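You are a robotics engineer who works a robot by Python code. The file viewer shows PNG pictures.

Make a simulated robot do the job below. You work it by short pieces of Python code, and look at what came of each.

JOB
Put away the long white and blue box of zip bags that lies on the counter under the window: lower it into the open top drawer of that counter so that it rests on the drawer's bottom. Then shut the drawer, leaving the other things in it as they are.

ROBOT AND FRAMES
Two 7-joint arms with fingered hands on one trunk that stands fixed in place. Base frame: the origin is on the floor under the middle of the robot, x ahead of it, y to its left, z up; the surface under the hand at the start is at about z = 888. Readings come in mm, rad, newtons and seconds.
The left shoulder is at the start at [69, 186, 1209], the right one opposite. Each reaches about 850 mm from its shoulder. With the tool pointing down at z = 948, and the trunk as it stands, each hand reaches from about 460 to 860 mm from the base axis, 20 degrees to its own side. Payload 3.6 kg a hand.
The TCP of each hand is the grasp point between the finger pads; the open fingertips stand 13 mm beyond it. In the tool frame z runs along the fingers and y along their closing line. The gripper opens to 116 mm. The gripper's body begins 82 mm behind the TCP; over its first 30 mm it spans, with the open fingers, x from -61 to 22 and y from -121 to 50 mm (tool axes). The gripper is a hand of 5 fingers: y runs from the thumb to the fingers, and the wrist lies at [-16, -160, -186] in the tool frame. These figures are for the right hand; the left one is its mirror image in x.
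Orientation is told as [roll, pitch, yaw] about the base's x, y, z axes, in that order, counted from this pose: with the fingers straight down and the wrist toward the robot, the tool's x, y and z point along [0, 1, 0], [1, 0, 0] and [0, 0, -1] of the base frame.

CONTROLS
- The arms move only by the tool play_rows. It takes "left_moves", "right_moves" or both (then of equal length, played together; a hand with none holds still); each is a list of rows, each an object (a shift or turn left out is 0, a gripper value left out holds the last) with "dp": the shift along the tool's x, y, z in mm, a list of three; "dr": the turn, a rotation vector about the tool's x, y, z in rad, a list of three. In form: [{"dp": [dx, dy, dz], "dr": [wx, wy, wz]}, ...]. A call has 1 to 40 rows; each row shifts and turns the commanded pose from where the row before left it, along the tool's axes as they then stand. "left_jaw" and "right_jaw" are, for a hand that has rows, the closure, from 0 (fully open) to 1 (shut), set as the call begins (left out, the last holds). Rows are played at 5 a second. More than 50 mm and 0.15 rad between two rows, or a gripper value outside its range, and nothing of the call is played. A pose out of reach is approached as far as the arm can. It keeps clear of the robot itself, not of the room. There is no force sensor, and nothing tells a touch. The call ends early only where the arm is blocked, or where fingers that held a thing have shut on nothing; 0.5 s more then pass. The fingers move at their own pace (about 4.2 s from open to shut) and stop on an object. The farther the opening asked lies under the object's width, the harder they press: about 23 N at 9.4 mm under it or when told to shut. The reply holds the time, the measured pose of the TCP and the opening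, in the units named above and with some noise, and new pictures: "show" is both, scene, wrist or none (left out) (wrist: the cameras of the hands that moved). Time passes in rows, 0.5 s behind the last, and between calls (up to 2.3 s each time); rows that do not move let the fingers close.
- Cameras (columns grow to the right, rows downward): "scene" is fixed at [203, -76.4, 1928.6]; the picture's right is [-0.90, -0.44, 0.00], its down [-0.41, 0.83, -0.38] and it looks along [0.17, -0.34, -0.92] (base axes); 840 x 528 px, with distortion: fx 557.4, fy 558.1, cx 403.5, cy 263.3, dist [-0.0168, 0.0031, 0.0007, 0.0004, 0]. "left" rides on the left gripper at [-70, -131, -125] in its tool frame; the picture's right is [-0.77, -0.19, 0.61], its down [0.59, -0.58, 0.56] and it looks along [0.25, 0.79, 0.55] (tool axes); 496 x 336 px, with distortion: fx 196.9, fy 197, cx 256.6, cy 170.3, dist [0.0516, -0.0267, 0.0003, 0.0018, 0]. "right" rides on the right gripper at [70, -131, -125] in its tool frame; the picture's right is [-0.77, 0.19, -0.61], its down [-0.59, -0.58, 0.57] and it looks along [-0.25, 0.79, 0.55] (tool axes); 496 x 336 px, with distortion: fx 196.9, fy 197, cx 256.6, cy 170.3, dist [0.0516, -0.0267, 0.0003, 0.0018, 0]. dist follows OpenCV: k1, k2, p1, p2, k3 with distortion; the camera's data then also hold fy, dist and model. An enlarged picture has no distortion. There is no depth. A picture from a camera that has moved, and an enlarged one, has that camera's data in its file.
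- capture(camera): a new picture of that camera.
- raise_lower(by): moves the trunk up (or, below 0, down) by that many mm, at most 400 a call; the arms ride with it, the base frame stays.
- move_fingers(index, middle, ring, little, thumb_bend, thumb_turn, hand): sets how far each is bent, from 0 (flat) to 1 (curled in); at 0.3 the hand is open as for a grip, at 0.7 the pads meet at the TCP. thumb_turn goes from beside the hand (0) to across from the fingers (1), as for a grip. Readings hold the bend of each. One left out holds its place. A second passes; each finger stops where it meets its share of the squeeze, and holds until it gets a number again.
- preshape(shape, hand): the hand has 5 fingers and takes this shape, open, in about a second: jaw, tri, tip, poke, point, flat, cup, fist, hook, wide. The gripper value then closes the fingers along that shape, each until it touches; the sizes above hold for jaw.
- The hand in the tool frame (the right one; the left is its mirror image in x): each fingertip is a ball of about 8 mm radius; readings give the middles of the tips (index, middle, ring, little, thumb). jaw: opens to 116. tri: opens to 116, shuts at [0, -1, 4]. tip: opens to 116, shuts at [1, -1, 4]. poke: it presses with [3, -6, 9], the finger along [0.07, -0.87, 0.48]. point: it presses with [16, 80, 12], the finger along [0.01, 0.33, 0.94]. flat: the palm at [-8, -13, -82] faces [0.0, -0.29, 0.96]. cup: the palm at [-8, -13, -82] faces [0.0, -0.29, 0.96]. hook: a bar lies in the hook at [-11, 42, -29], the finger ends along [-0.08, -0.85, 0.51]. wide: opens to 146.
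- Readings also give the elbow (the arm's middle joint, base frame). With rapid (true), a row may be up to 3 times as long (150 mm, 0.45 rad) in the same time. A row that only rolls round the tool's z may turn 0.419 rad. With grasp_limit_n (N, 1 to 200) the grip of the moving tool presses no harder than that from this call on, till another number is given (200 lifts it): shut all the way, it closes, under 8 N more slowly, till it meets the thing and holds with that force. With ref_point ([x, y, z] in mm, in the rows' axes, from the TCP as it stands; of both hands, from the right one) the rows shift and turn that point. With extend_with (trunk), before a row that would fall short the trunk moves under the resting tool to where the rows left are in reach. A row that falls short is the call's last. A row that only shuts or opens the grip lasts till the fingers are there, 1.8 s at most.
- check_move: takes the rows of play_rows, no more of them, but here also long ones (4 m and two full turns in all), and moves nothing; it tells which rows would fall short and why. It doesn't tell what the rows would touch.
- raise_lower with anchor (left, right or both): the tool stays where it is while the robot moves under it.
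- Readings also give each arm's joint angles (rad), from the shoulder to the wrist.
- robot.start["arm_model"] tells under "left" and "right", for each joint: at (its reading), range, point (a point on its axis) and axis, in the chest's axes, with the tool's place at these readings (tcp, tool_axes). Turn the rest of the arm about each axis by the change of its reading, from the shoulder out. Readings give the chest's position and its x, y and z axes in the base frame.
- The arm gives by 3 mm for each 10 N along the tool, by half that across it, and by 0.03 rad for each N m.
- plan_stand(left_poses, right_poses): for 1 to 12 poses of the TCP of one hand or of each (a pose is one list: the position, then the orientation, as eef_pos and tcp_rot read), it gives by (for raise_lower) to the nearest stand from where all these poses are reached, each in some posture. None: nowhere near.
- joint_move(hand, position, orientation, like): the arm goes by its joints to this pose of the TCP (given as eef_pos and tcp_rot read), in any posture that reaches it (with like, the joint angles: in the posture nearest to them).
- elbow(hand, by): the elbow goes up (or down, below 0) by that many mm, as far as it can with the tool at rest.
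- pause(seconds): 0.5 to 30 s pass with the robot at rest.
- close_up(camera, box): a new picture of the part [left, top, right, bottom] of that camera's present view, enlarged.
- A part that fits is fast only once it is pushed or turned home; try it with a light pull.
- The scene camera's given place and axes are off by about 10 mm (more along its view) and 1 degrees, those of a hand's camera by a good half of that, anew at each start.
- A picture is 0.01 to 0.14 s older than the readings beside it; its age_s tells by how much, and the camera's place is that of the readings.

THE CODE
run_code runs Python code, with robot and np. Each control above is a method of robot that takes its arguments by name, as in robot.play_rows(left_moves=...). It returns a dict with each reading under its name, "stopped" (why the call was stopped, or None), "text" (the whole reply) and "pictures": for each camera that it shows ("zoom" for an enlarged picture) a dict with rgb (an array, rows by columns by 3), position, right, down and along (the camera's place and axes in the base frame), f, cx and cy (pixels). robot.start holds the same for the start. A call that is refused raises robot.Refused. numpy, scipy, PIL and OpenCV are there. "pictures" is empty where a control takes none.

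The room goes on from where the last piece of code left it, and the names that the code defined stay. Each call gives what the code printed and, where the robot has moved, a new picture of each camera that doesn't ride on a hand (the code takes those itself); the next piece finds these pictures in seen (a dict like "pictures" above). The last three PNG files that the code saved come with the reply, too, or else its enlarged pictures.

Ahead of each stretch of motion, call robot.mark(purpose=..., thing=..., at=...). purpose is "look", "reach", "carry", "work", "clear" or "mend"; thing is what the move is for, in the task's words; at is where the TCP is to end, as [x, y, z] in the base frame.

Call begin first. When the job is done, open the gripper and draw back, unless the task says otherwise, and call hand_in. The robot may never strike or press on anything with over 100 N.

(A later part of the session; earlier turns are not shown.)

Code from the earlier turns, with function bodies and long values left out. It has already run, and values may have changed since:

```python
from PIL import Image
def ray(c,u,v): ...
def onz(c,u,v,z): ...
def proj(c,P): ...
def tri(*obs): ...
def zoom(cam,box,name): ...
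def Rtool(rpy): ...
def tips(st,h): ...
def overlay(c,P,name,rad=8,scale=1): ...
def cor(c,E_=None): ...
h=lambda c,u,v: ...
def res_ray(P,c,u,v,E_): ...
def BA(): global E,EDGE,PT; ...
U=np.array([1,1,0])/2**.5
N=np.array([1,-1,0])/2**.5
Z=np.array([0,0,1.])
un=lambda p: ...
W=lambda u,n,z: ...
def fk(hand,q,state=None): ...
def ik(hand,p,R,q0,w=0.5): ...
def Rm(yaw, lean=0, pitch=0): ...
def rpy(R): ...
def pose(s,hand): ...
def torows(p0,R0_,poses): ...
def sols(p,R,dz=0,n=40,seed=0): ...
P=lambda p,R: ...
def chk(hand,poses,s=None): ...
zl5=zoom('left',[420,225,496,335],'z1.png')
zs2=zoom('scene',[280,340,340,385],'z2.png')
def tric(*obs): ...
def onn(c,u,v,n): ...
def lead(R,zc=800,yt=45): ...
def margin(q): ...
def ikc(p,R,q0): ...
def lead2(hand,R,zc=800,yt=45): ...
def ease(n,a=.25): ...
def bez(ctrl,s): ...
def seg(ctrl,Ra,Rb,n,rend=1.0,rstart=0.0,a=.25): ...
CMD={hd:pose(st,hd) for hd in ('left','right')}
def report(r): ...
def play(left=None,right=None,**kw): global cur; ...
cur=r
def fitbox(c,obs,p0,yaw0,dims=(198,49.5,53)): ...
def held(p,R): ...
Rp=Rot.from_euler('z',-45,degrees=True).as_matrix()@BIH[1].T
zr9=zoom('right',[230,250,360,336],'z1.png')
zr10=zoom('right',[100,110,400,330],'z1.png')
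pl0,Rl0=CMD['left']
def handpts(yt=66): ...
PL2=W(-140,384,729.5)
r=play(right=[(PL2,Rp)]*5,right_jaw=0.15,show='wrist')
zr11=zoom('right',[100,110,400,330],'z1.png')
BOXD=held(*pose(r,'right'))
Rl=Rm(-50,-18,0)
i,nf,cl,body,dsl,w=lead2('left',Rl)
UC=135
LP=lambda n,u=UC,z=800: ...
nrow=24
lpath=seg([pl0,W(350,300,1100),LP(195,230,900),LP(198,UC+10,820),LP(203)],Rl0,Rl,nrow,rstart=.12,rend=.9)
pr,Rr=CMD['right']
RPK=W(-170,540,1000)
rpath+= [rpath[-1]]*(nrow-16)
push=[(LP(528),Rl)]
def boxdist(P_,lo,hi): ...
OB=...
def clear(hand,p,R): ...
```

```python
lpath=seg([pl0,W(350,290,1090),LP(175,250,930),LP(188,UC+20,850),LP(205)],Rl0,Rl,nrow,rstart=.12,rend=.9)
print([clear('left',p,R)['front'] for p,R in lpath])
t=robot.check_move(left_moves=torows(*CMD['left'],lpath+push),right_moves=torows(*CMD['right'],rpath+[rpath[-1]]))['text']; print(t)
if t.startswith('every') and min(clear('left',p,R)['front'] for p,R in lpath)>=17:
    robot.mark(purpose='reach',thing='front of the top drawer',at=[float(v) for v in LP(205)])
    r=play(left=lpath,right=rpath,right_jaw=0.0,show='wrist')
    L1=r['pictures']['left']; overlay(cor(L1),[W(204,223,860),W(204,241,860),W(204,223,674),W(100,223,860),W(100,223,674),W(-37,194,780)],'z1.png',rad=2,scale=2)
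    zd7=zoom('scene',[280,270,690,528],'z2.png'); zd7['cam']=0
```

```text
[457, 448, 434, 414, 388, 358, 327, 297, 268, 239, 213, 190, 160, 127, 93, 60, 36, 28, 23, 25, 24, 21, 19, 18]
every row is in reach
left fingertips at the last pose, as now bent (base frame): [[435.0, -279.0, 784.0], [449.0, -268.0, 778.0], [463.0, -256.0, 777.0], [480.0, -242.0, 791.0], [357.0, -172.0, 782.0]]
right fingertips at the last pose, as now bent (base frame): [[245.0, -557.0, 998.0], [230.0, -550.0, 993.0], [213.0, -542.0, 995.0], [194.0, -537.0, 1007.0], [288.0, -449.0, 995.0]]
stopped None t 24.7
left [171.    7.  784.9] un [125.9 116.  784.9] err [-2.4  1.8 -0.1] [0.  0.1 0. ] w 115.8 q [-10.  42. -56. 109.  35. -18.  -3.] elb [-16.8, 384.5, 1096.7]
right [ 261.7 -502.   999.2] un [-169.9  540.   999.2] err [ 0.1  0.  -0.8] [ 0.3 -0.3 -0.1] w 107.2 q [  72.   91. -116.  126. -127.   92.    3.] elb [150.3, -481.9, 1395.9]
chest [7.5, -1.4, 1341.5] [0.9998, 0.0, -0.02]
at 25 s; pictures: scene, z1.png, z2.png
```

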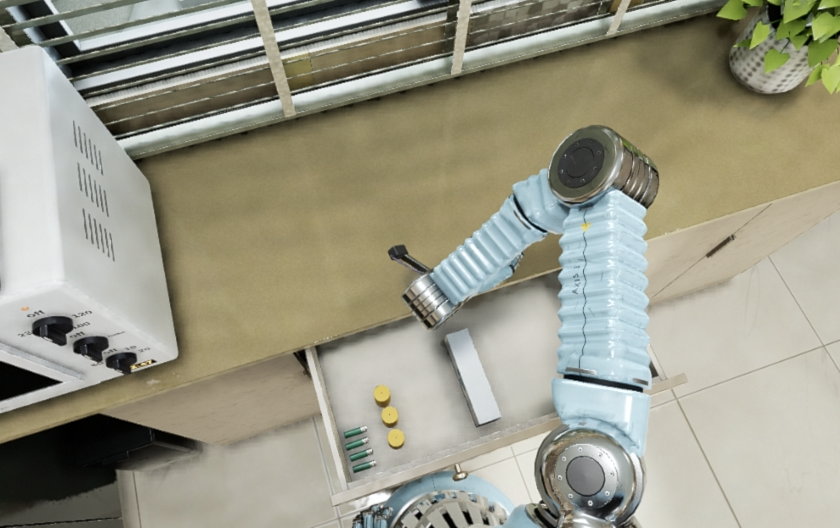

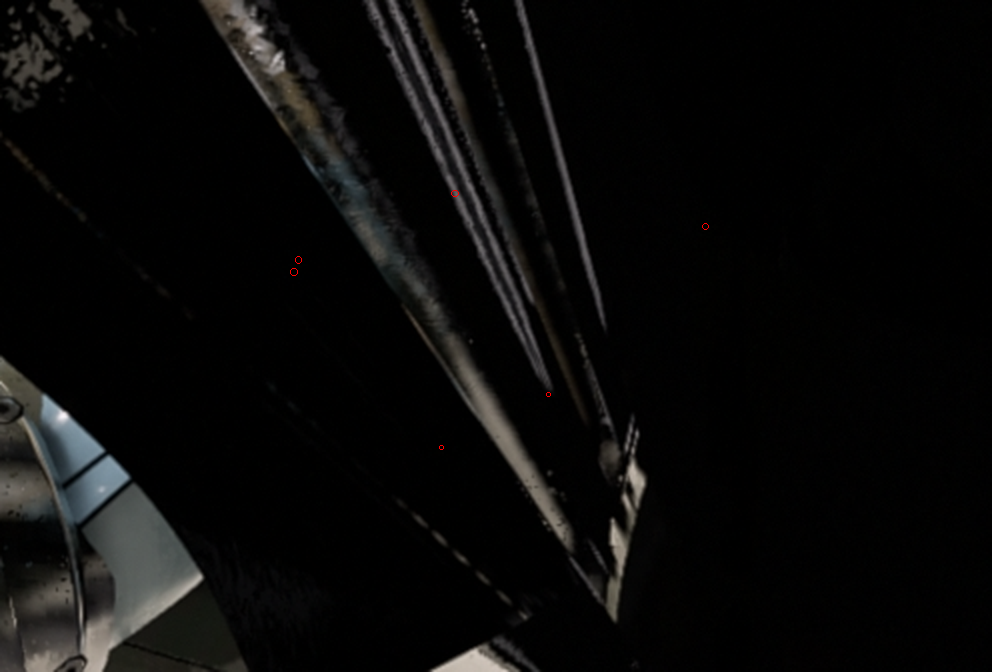

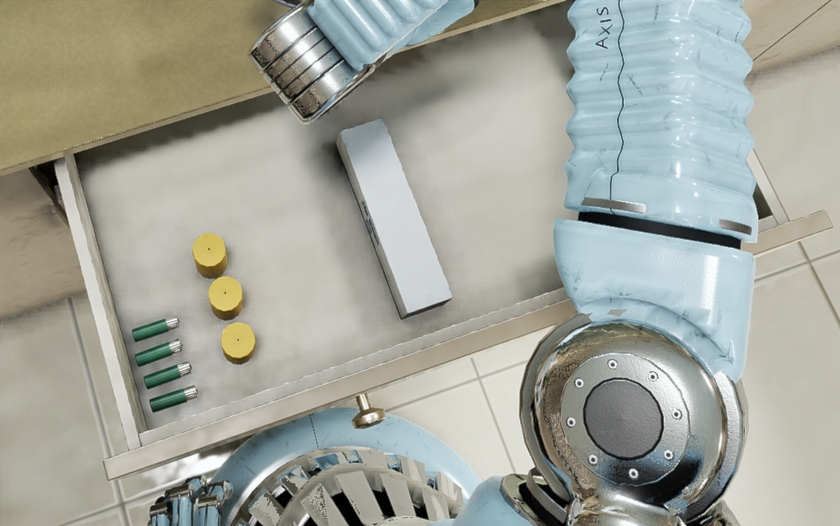

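```python
r=robot.capture(camera='left'); L2=r['pictures']['left']; L2['cam']=2
print(r['text'][:400]); print(L2['position'],un(L2['position']))
g=(255*(L2['rgb']/255.)**0.4).astype(np.uint8); Image.fromarray(g).resize((992,672),Image.LANCZOS).save('z1.png')
for uv in [(0,357),(205,575),(0,135),(200,0),(370,0),(520,0),(990,300),(990,660),(640,470),(430,670),(530,620)]:
    o,d=ray(cor(L2),uv[0]/2,uv[1]/2); print(uv,'az',round(np.degrees(np.arctan2(d[1],d[0]))),'el',round(np.degrees(np.arcsin(d[2]))))
pl,Rl_=CMD['left']
for name,d in [('-y',[0,-1,0]),('-x',[-1,0,0]),('-u',-U),('+x',[1,0,0]),('+n',N),('+y',[0,1,0])]:
    print(name,chk('left',[(pl+np.array(d)*k,Rl_) for k in range(4,84,4)])[:170])
zs5=zoom('scene',[330,440,590,528],'z2.png')
```

```text
taken
[ 66.1  88.6 927.5] [109.4 -15.9 927.5]
(0, 357) az 1 el -7
(205, 575) az 9 el -33
(0, 135) az -12 el 8
(200, 0) az -33 el 10
(370, 0) az -48 el 5
(520, 0) az -63 el 0
(990, 300) az -110 el -38
(990, 660) az -134 el -65
(640, 470) az -61 el -60
(430, 670) az 8 el -59
(530, 620) az -12 el -67
-y every row is in reach
-x left hand would fall short: row 11, 12, 13, 14, 15, 16, 17, 18, 19, 20 (row 11: the arm would meet the robot's body; short by 4.0 mm and 0.0 rad; no clear posture reaches
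-u left hand would fall short: row 10, 11, 12, 13, 14, 15, 16, 17, 18, 19, 20 (row 10: the arm would meet the robot's body; short by 3.0 mm and 0.0 rad; no clear posture rea
+x every row is in reach
+n every row is in reach
+y every row is in reach
at 27 s; pictures: scene, z1.png, z2.png
```

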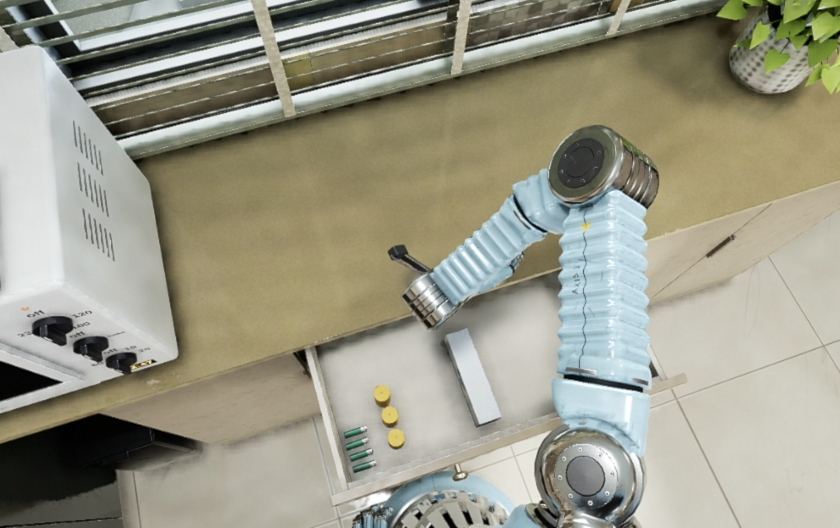

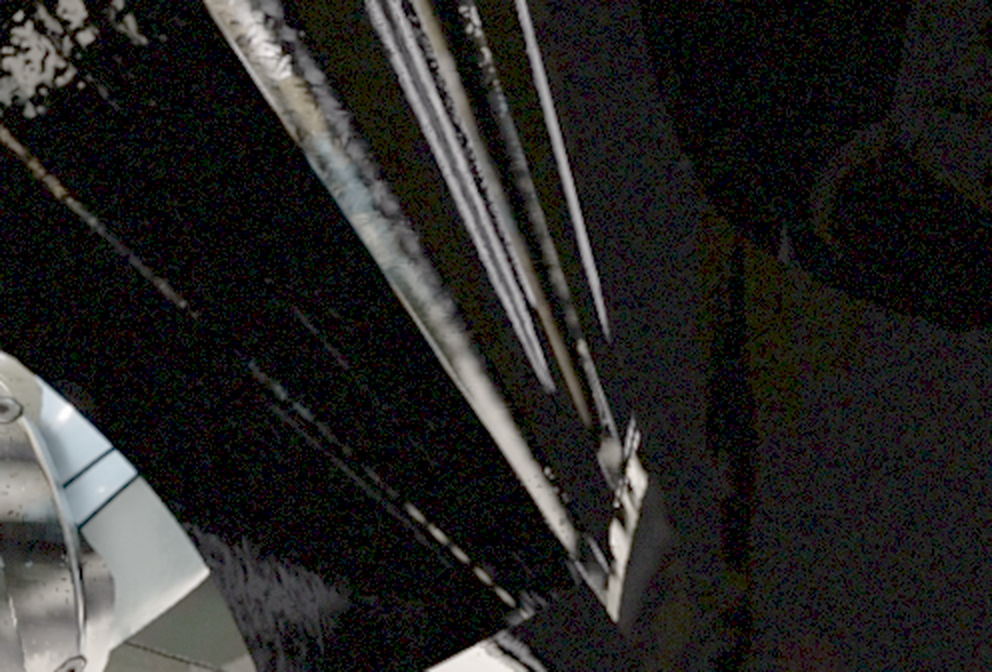

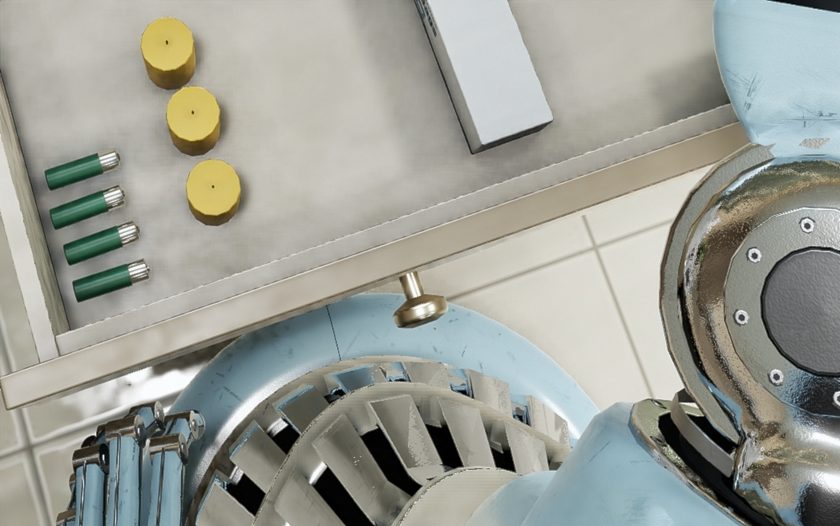

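```python
zs5['cam']=0
BAT0=[un(onz(cor(zs5),*uv,704)) for uv in [(82,170),(87,206),(100,243),(112,281)]]; print(np.array(BAT0))
print('front',un(onz(cor(zs5),8,409,860)),un(onz(cor(zs5),700,168,860)))
AL=np.vstack(handpts()).copy(); AL[:,0]*=-1
def pushpose(n,yaw,lean,u=135,z=800,pit=0):
    R=Rm(yaw,lean,pit); Pw=AL[:,:3]@R.T; ext=(Pw@N+AL[:,3]).max()
    return W(u-Pw[10]@U,n-ext,z-Pw[10,2]),R
print(pushpose(205,-50,-18)[0],CMD['left'][0])
steps=[1.5,2.5,3,3,3,2.5,2.5,2.5,3,4,5,6,7,8,9,10,10,10,10,10,10,10,10,9,8,7,6,5,4,3,2,1]
ns=205+np.cumsum(steps); print(len(ns),ns[-1])
sm=lambda x:(lambda t:t*t*(3-2*t))(np.clip(x,0,1))
path1=[]
for k,n in enumerate(ns):
    a=sm((k+1)/5); b=sm((n-290)/100)
    path1.append(pushpose(n,-50-17*a+13*b,-18-4*a+4*b,135+5*a))
for p,R in path1[:8]+path1[8::3]: print((p+R@np.array([-70,-131,-125])).round(),un(p).round(),clear('left',p,R)['front'])
print(chk('left',path1+[pushpose(530,-54,-18,140)]))
print([ (p+R@np.array([-70,-131,-125])).round() for p,R in lpath[-9:]])
print(lead2('left',Rm(-54,-18,0)))
```

```text
[[136.2 350.4 704. ]
 [139.4 327.7 704. ]
 [137.8 303.1 704. ]
 [137.1 278.5 704. ]]
front [203.1 223.6 860. ] [-208.1  222.4  860. ]
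[173.4   5.2 785. ] [173.4   5.2 785. ]
32 392.5
[ 74.  93. 926.] [129. 120. 785.] 17
[ 88. 105. 927.] [136. 122. 785.] 14
[106. 119. 927.] [144. 123. 786.] 11
[122. 130. 928.] [150. 124. 786.] 8
[130. 133. 928.] [153. 126. 786.] 5
[131. 131. 928.] [153. 128. 786.] 3
[133. 129. 928.] [153. 131. 786.] 0
[135. 128. 928.] [153. 133. 786.] -2
[137. 125. 928.] [153. 136. 786.] -6
[148. 115. 928.] [153. 151. 786.] -10
[165.  98. 928.] [153. 175. 786.] -11
[185.  76. 928.] [153. 205. 786.] -10
[194.  44. 927.] [148. 237. 786.] 8
[198.   7. 926.] [141. 269. 785.] -2
[204. -18. 926.] [137. 291. 785.] -8
[211. -28. 926.] [137. 303. 785.] -12
every row is in reach
[array([ 143.,  107., 1071.]), array([ 124.,  114., 1043.]), array([ 106.,  118., 1015.]), array([ 93., 118., 988.]), array([ 81., 111., 966.]), array([ 73., 101., 949.]), array([ 69.,  94., 936.]), array([ 68.,  89., 928.]), array([ 68.,  88., 926.])]
(11, 12, array([ 77.9, -44.7,  11.7]), np.float64(29.354152326399564), np.float64(18.35415232639957), array([-113.1,  216.8,  160.3]))
at 29 s; pictures: scene
```

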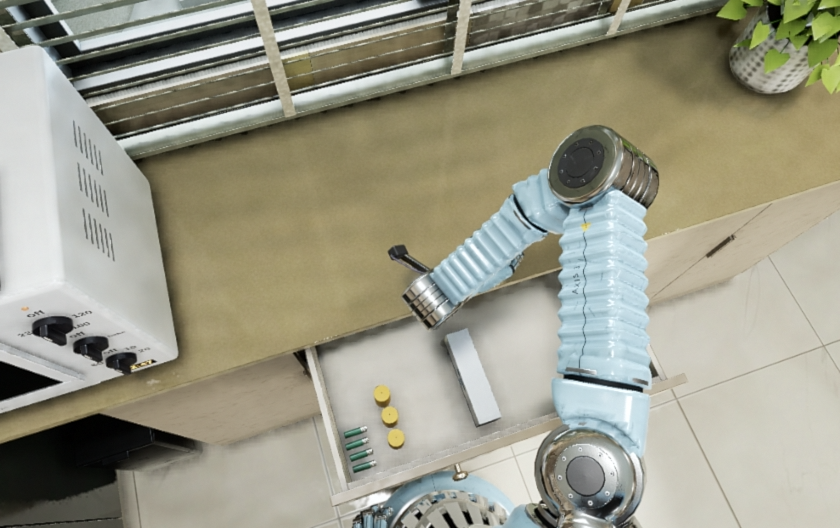

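```python
robot.mark(purpose='work',thing='top drawer',at=[float(v) for v in pushpose(524,-54,-18,140)[0]])
r=play(left=path1,show='wrist'); print(r['left_fingertips'],r['left_bend'])
L3=r['pictures']['left']; nn=ns[-1]
overlay(cor(L3),[W(204,nn,860),W(204,nn+18,860),W(204,nn,674),W(100,nn,860),W(100,nn,674),W(-37,nn-29,780)],'z1.png',rad=2,scale=2)
zd8=zoom('scene',[280,290,520,460],'z2.png'); zd8['cam']=0
```

```text
stopped None t 36.1
left [ 312.2 -117.2  785.1] un [137.9 303.6 785.1] err [-0.7  2.4  0.1] [-0.1  0.4 -0. ] w 115.8 q [ 19.  24. -65.  87.  41. -24.   6.] elb [141.4, 284.4, 1065.2]
right [ 260.9 -503.3 1000.7] un [-171.4  540.4 1000.7] err [-0.7 -1.3  0.7] [ 0.3 -0.3 -0.1] w 107.2 q [  72.   91. -116.  126. -127.   92.    3.] elb [148.5, -481.2, 1393.7]
chest [7.5, -1.5, 1341.4] [0.9998, -0.0001, -0.0199]
[[-8.4, 65.7, 4.3], [9.9, 66.1, 4.8], [28.4, 65.6, -0.7], [44.3, 66.5, -18.7], [-0.8, -67.4, 4.0]] [0.3, 0.3, 0.3, 0.31, 0.3, 0.98]
at 36 s; pictures: scene, z1.png, z2.png
```

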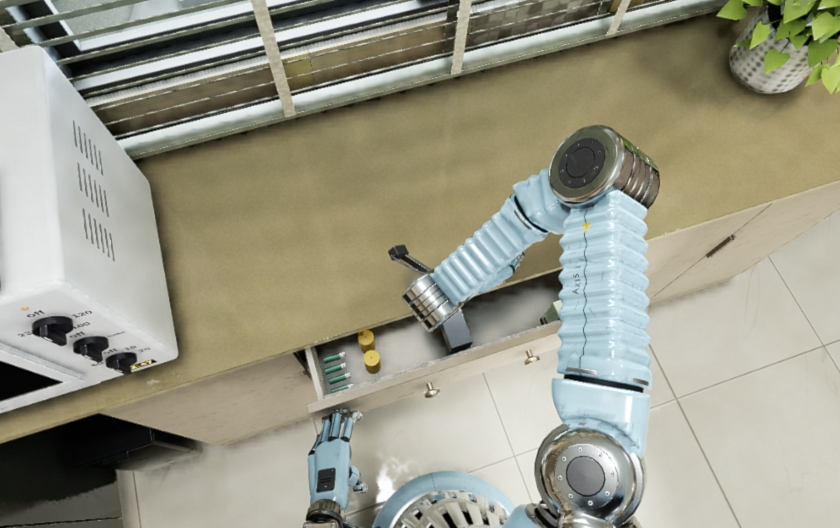

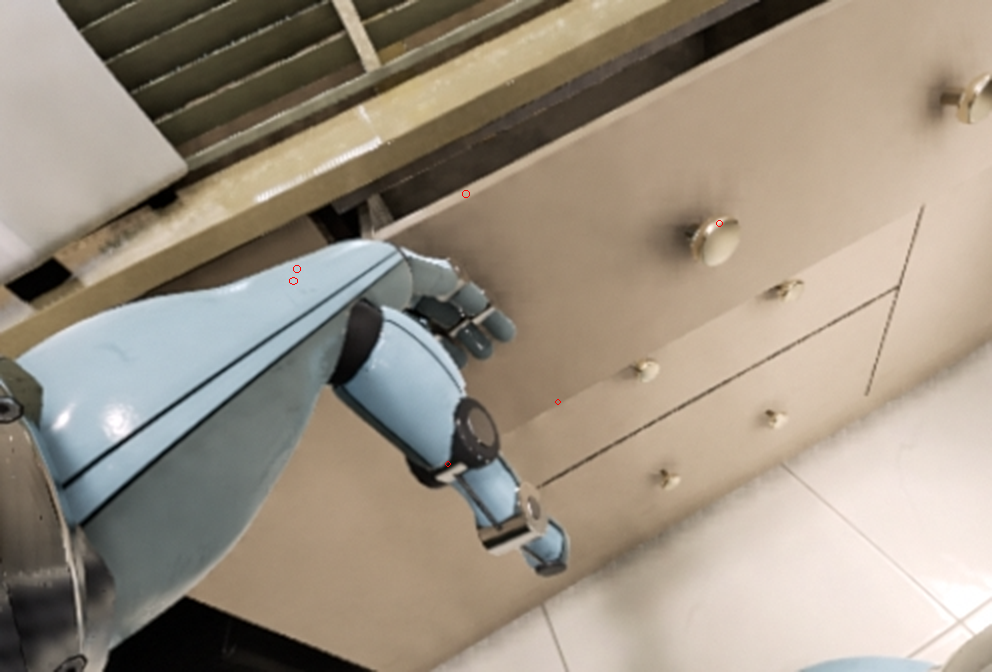

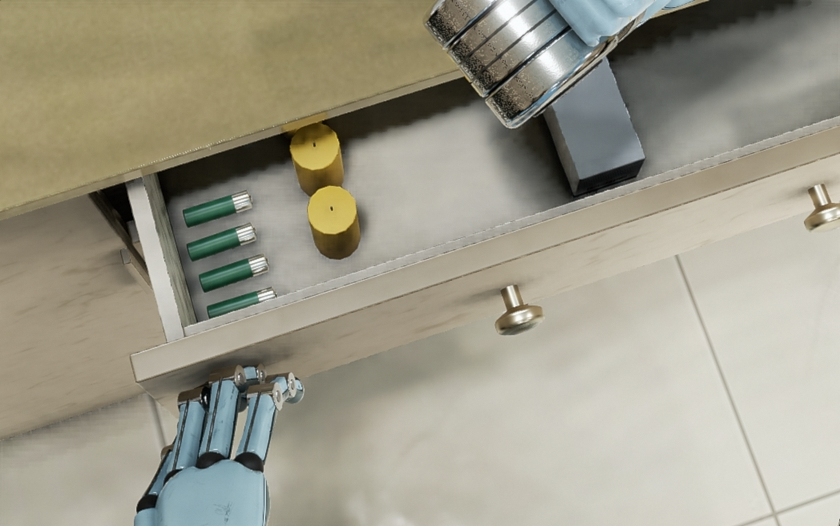

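```python
c8=cor(zd8)
F=[un(onz(c8,*uv,860)) for uv in [(136,382),(500,262),(839,152)]]; print(np.array(F), un(onz(c8,130,355,860)))
dn=np.mean([f[1] for f in F])-223.2; print(dn)
print(np.array([un(onz(c8,*uv,704)) for uv in [(216,209),(221,242),(233,274)]])-np.array(BAT0[:3])-[0,dn,0])
print(un(onz(c8,314,144,786))-[0,dn,0],un(onz(c8,332,208,786))-[0,dn,0])
print('2nd front corner',tric((zs2,385,339),h(zl5,621,286)))
print('knob',tric((zd8,520,326),h(L3,720,242)))
```

```text
[[ 203.8  391.2  860. ]
 [ -29.   391.5  860. ]
 [-257.4  390.7  860. ]] [203.3 407.8 860. ]
167.92379468844354
[[ 0.2  0.1  0. ]
 [-0.1 -1.4  0. ]
 [-0.5 -1.4  0. ]]
[ 57.5 352.  786. ] [ 58.7 305.9 786. ]
2nd front corner (array([203.3, 521.6, 669.4]), array([0.4, 0.4]))
knob (array([-37.5, 363.6, 766.4]), array([0.2, 0.2]))
at 36 s; pictures: none, as the robot has not moved
```

```python
steps=np.array([1.5,3,4.5,6,7.5,9,10,10,10,10,10,9,8,7,6,5,4,3.5,3,2.5,2,1]); ns2=392.5+np.cumsum(steps); print(ns2[-5:])
path2=[pushpose(n,-54,-18,140) for n in ns2]
t=chk('left',path2); print(t, clear('left',*path2[-1]))
if t.startswith('every'):
    r=play(left=path2,show='wrist'); print(r['left_fingertips'],r['left_bend'])
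    L4=r['pictures']['left']; Image.fromarray(L4['rgb']).resize((992,672),Image.LANCZOS).save('z1.png')
    zd9=zoom('scene',[275,305,435,405],'z2.png'); zd9['cam']=0
    zl6=zoom('left',[300,10,460,160],'z3.png'); zl6['cam']=2; overlay(zl6,tips(r,'left'),'z3.png',scale=2)
```

```text
[516.5 519.5 522.  524.  525. ]
every row is in reach {'front': 57, 'lwall': -10, 'slab': 14, 'cab': -4, 'oven': 180}
stopped None t 42.9
left [ 404.6 -212.5  784.2] un [135.8 436.4 784.2] err [-2.   0.8 -0.8] [ 0.1  0.  -0. ] w 115.8 q [ 39.   6. -72.  55.  65. -17.  -5.] elb [229.7, 172.7, 1097.4]
right [ 261.  -503.2 1000.7] un [-171.3  540.4 1000.7] err [-0.6 -1.2  0.7] [ 0.3 -0.3 -0.1] w 107.2 q [  72.   91. -116.  126. -127.   92.    3.] elb [148.5, -481.2, 1393.7]
chest [7.4, -1.5, 1341.5] [0.9998, -0.0001, -0.0198]
[[-8.4, 65.7, 4.3], [9.0, 64.5, 4.7], [28.4, 65.6, -0.7], [44.3, 66.5, -18.7], [-0.8, -67.4, 4.0]] [0.3, 0.31, 0.3, 0.31, 0.3, 0.98]
at 43 s; pictures: scene, z1.png, z2.png, z3.png
```

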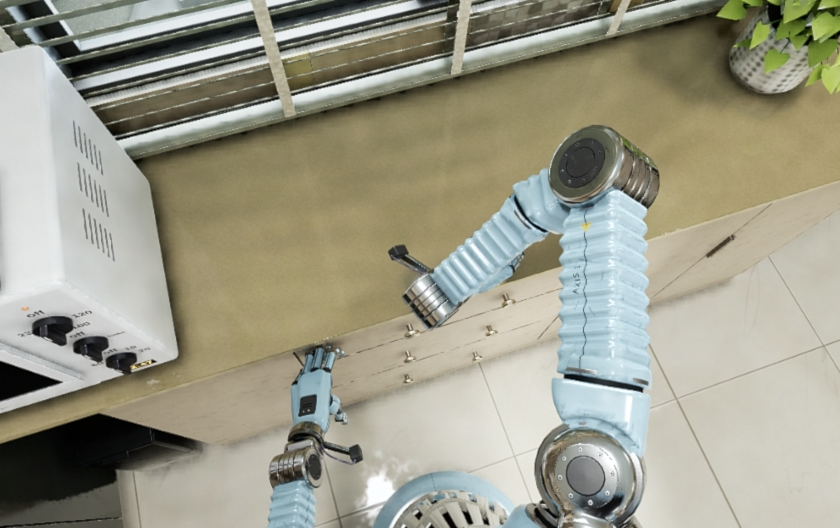

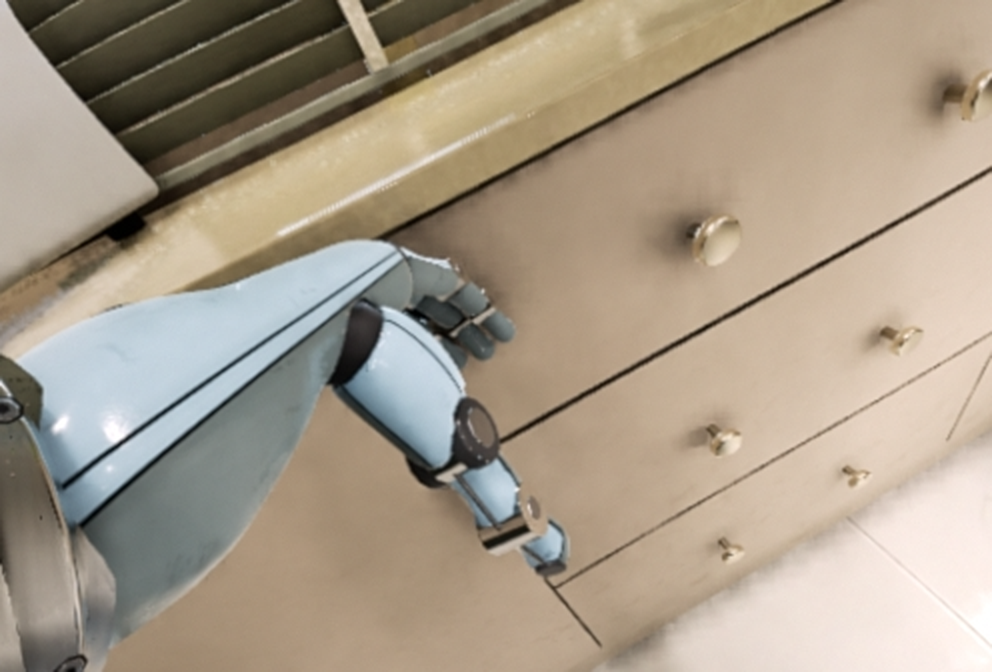

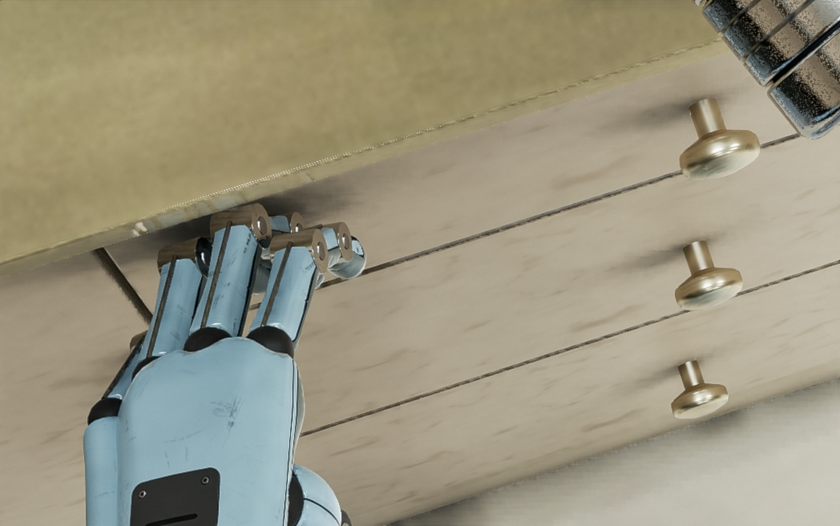

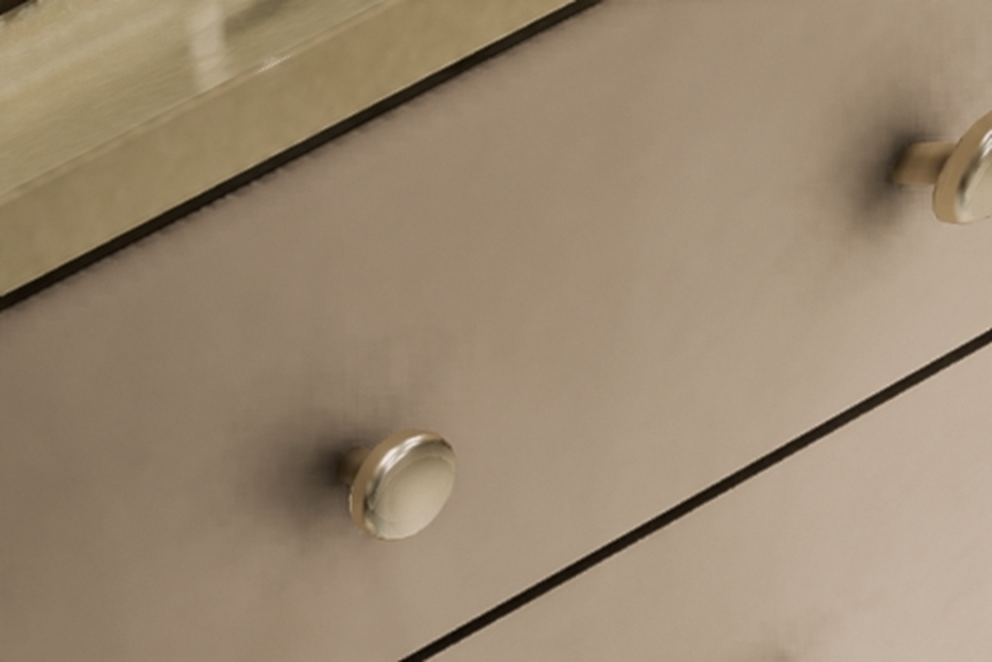

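```python
a=un(onz(c8,510,287,771)); b=un(onz(cor(zd9),703,99,771)); print(a,b,391.2+b[1]-a[1])
print('knobs',tric((zd9,722,165),h(L4,720,242)),tric((zd9,710,298),h(L4,729,442)),tric((zd9,701,408),h(L4,733,553)))
```

```text
[-39.3 389.2 771. ] [-39.5 522.5 771. ] 524.4834565335701
knobs (array([-37.5, 495.2, 768.2]), array([1.1, 1.1])) (array([-35.1, 491.4, 542.8]), array([1.2, 1.2])) (array([-33.2, 490.8, 271.1]), array([2.5, 2.5]))
at 43 s; pictures: none, as the robot has not moved
```

```python
pl,Rl_=CMD['left']; end=pl-110*N+20*U+30*Z
path3=seg([pl,pl-50*N,end],Rl_,Rl_,7,a=.35)
t=chk('left',path3); print(t)
if t.startswith('every'):
    robot.mark(purpose='clear',thing='top drawer',at=[float(v) for v in end])
    r=play(left=path3,show='wrist')
    L5=r['pictures']['left']; Image.fromarray(L5['rgb']).resize((992,672),Image.LANCZOS).save('z1.png')
    zd10=zoom('scene',[275,305,435,405],'z2.png')
```

```text
every row is in reach
stopped None t 47.1
left [ 341.6 -121.   815.7] un [156.  327.1 815.7] err [-1.4  0.4  0.7] [ 0.  -0.2  0. ] w 115.8 q [ 23.  25. -64.  89.  43. -28.   9.] elb [166.2, 291.0, 1074.4]
right [ 261.1 -503.2 1000.7] un [-171.2  540.4 1000.7] err [-0.5 -1.2  0.7] [ 0.3 -0.3 -0.1] w 107.2 q [  72.   91. -116.  126. -127.   92.    3.] elb [148.5, -481.2, 1393.7]
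chest [7.6, -1.4, 1341.5] [0.9998, 0.0001, -0.02]
at 47 s; pictures: scene, z1.png, z2.png
```

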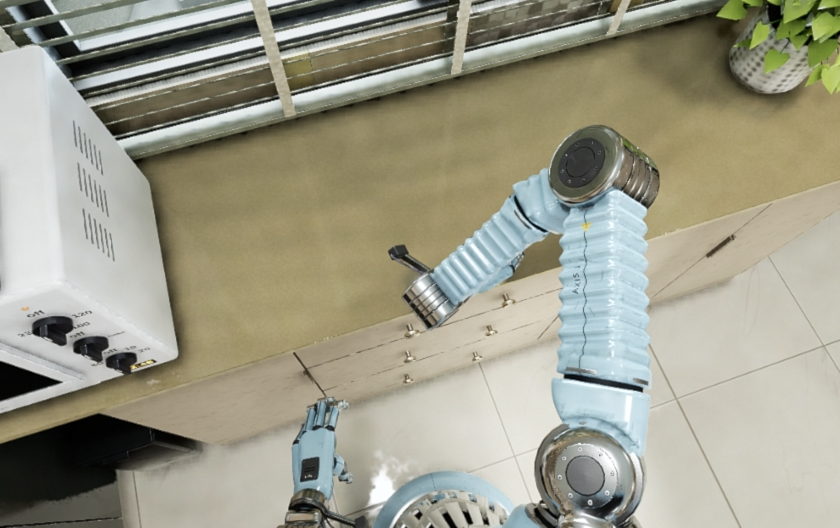

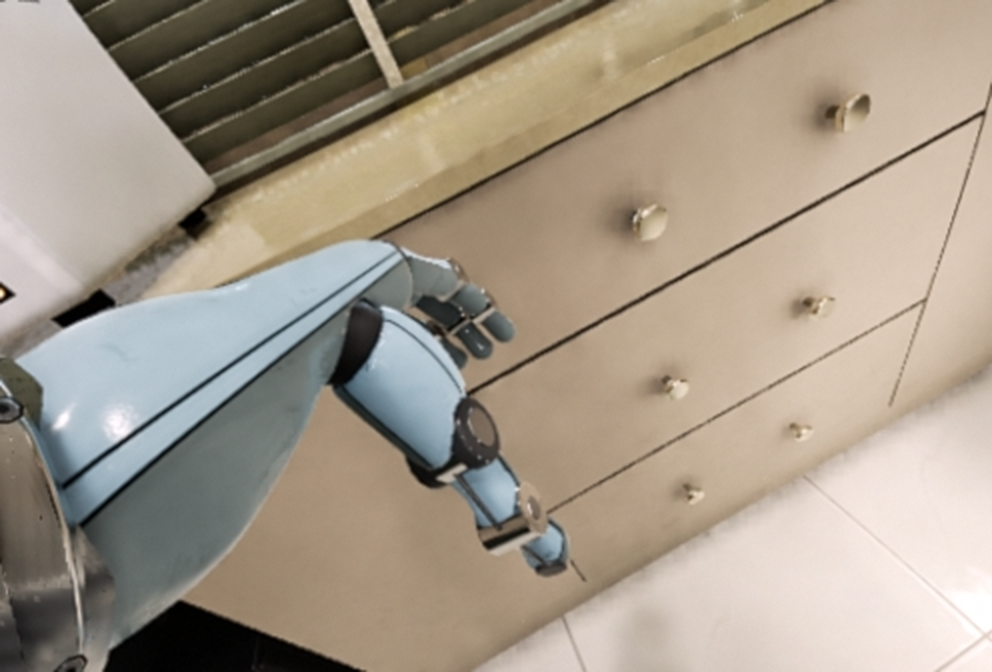

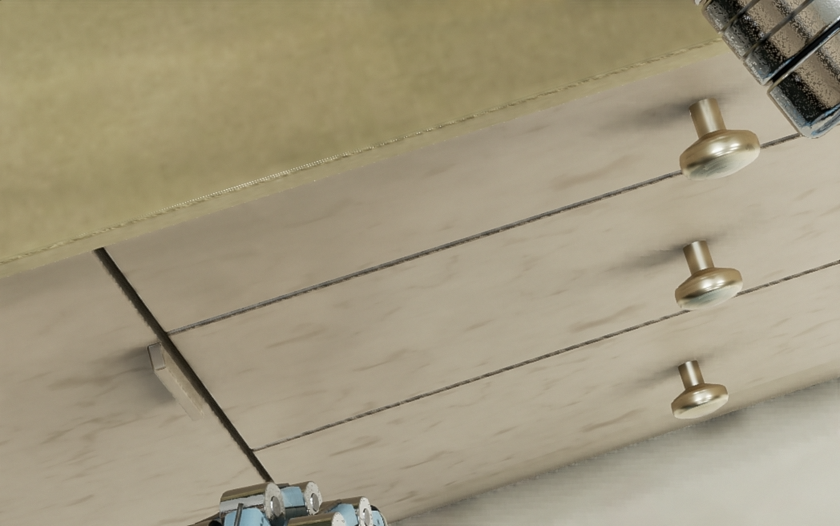

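Request:
hand_in()

```text
Handed in.
```

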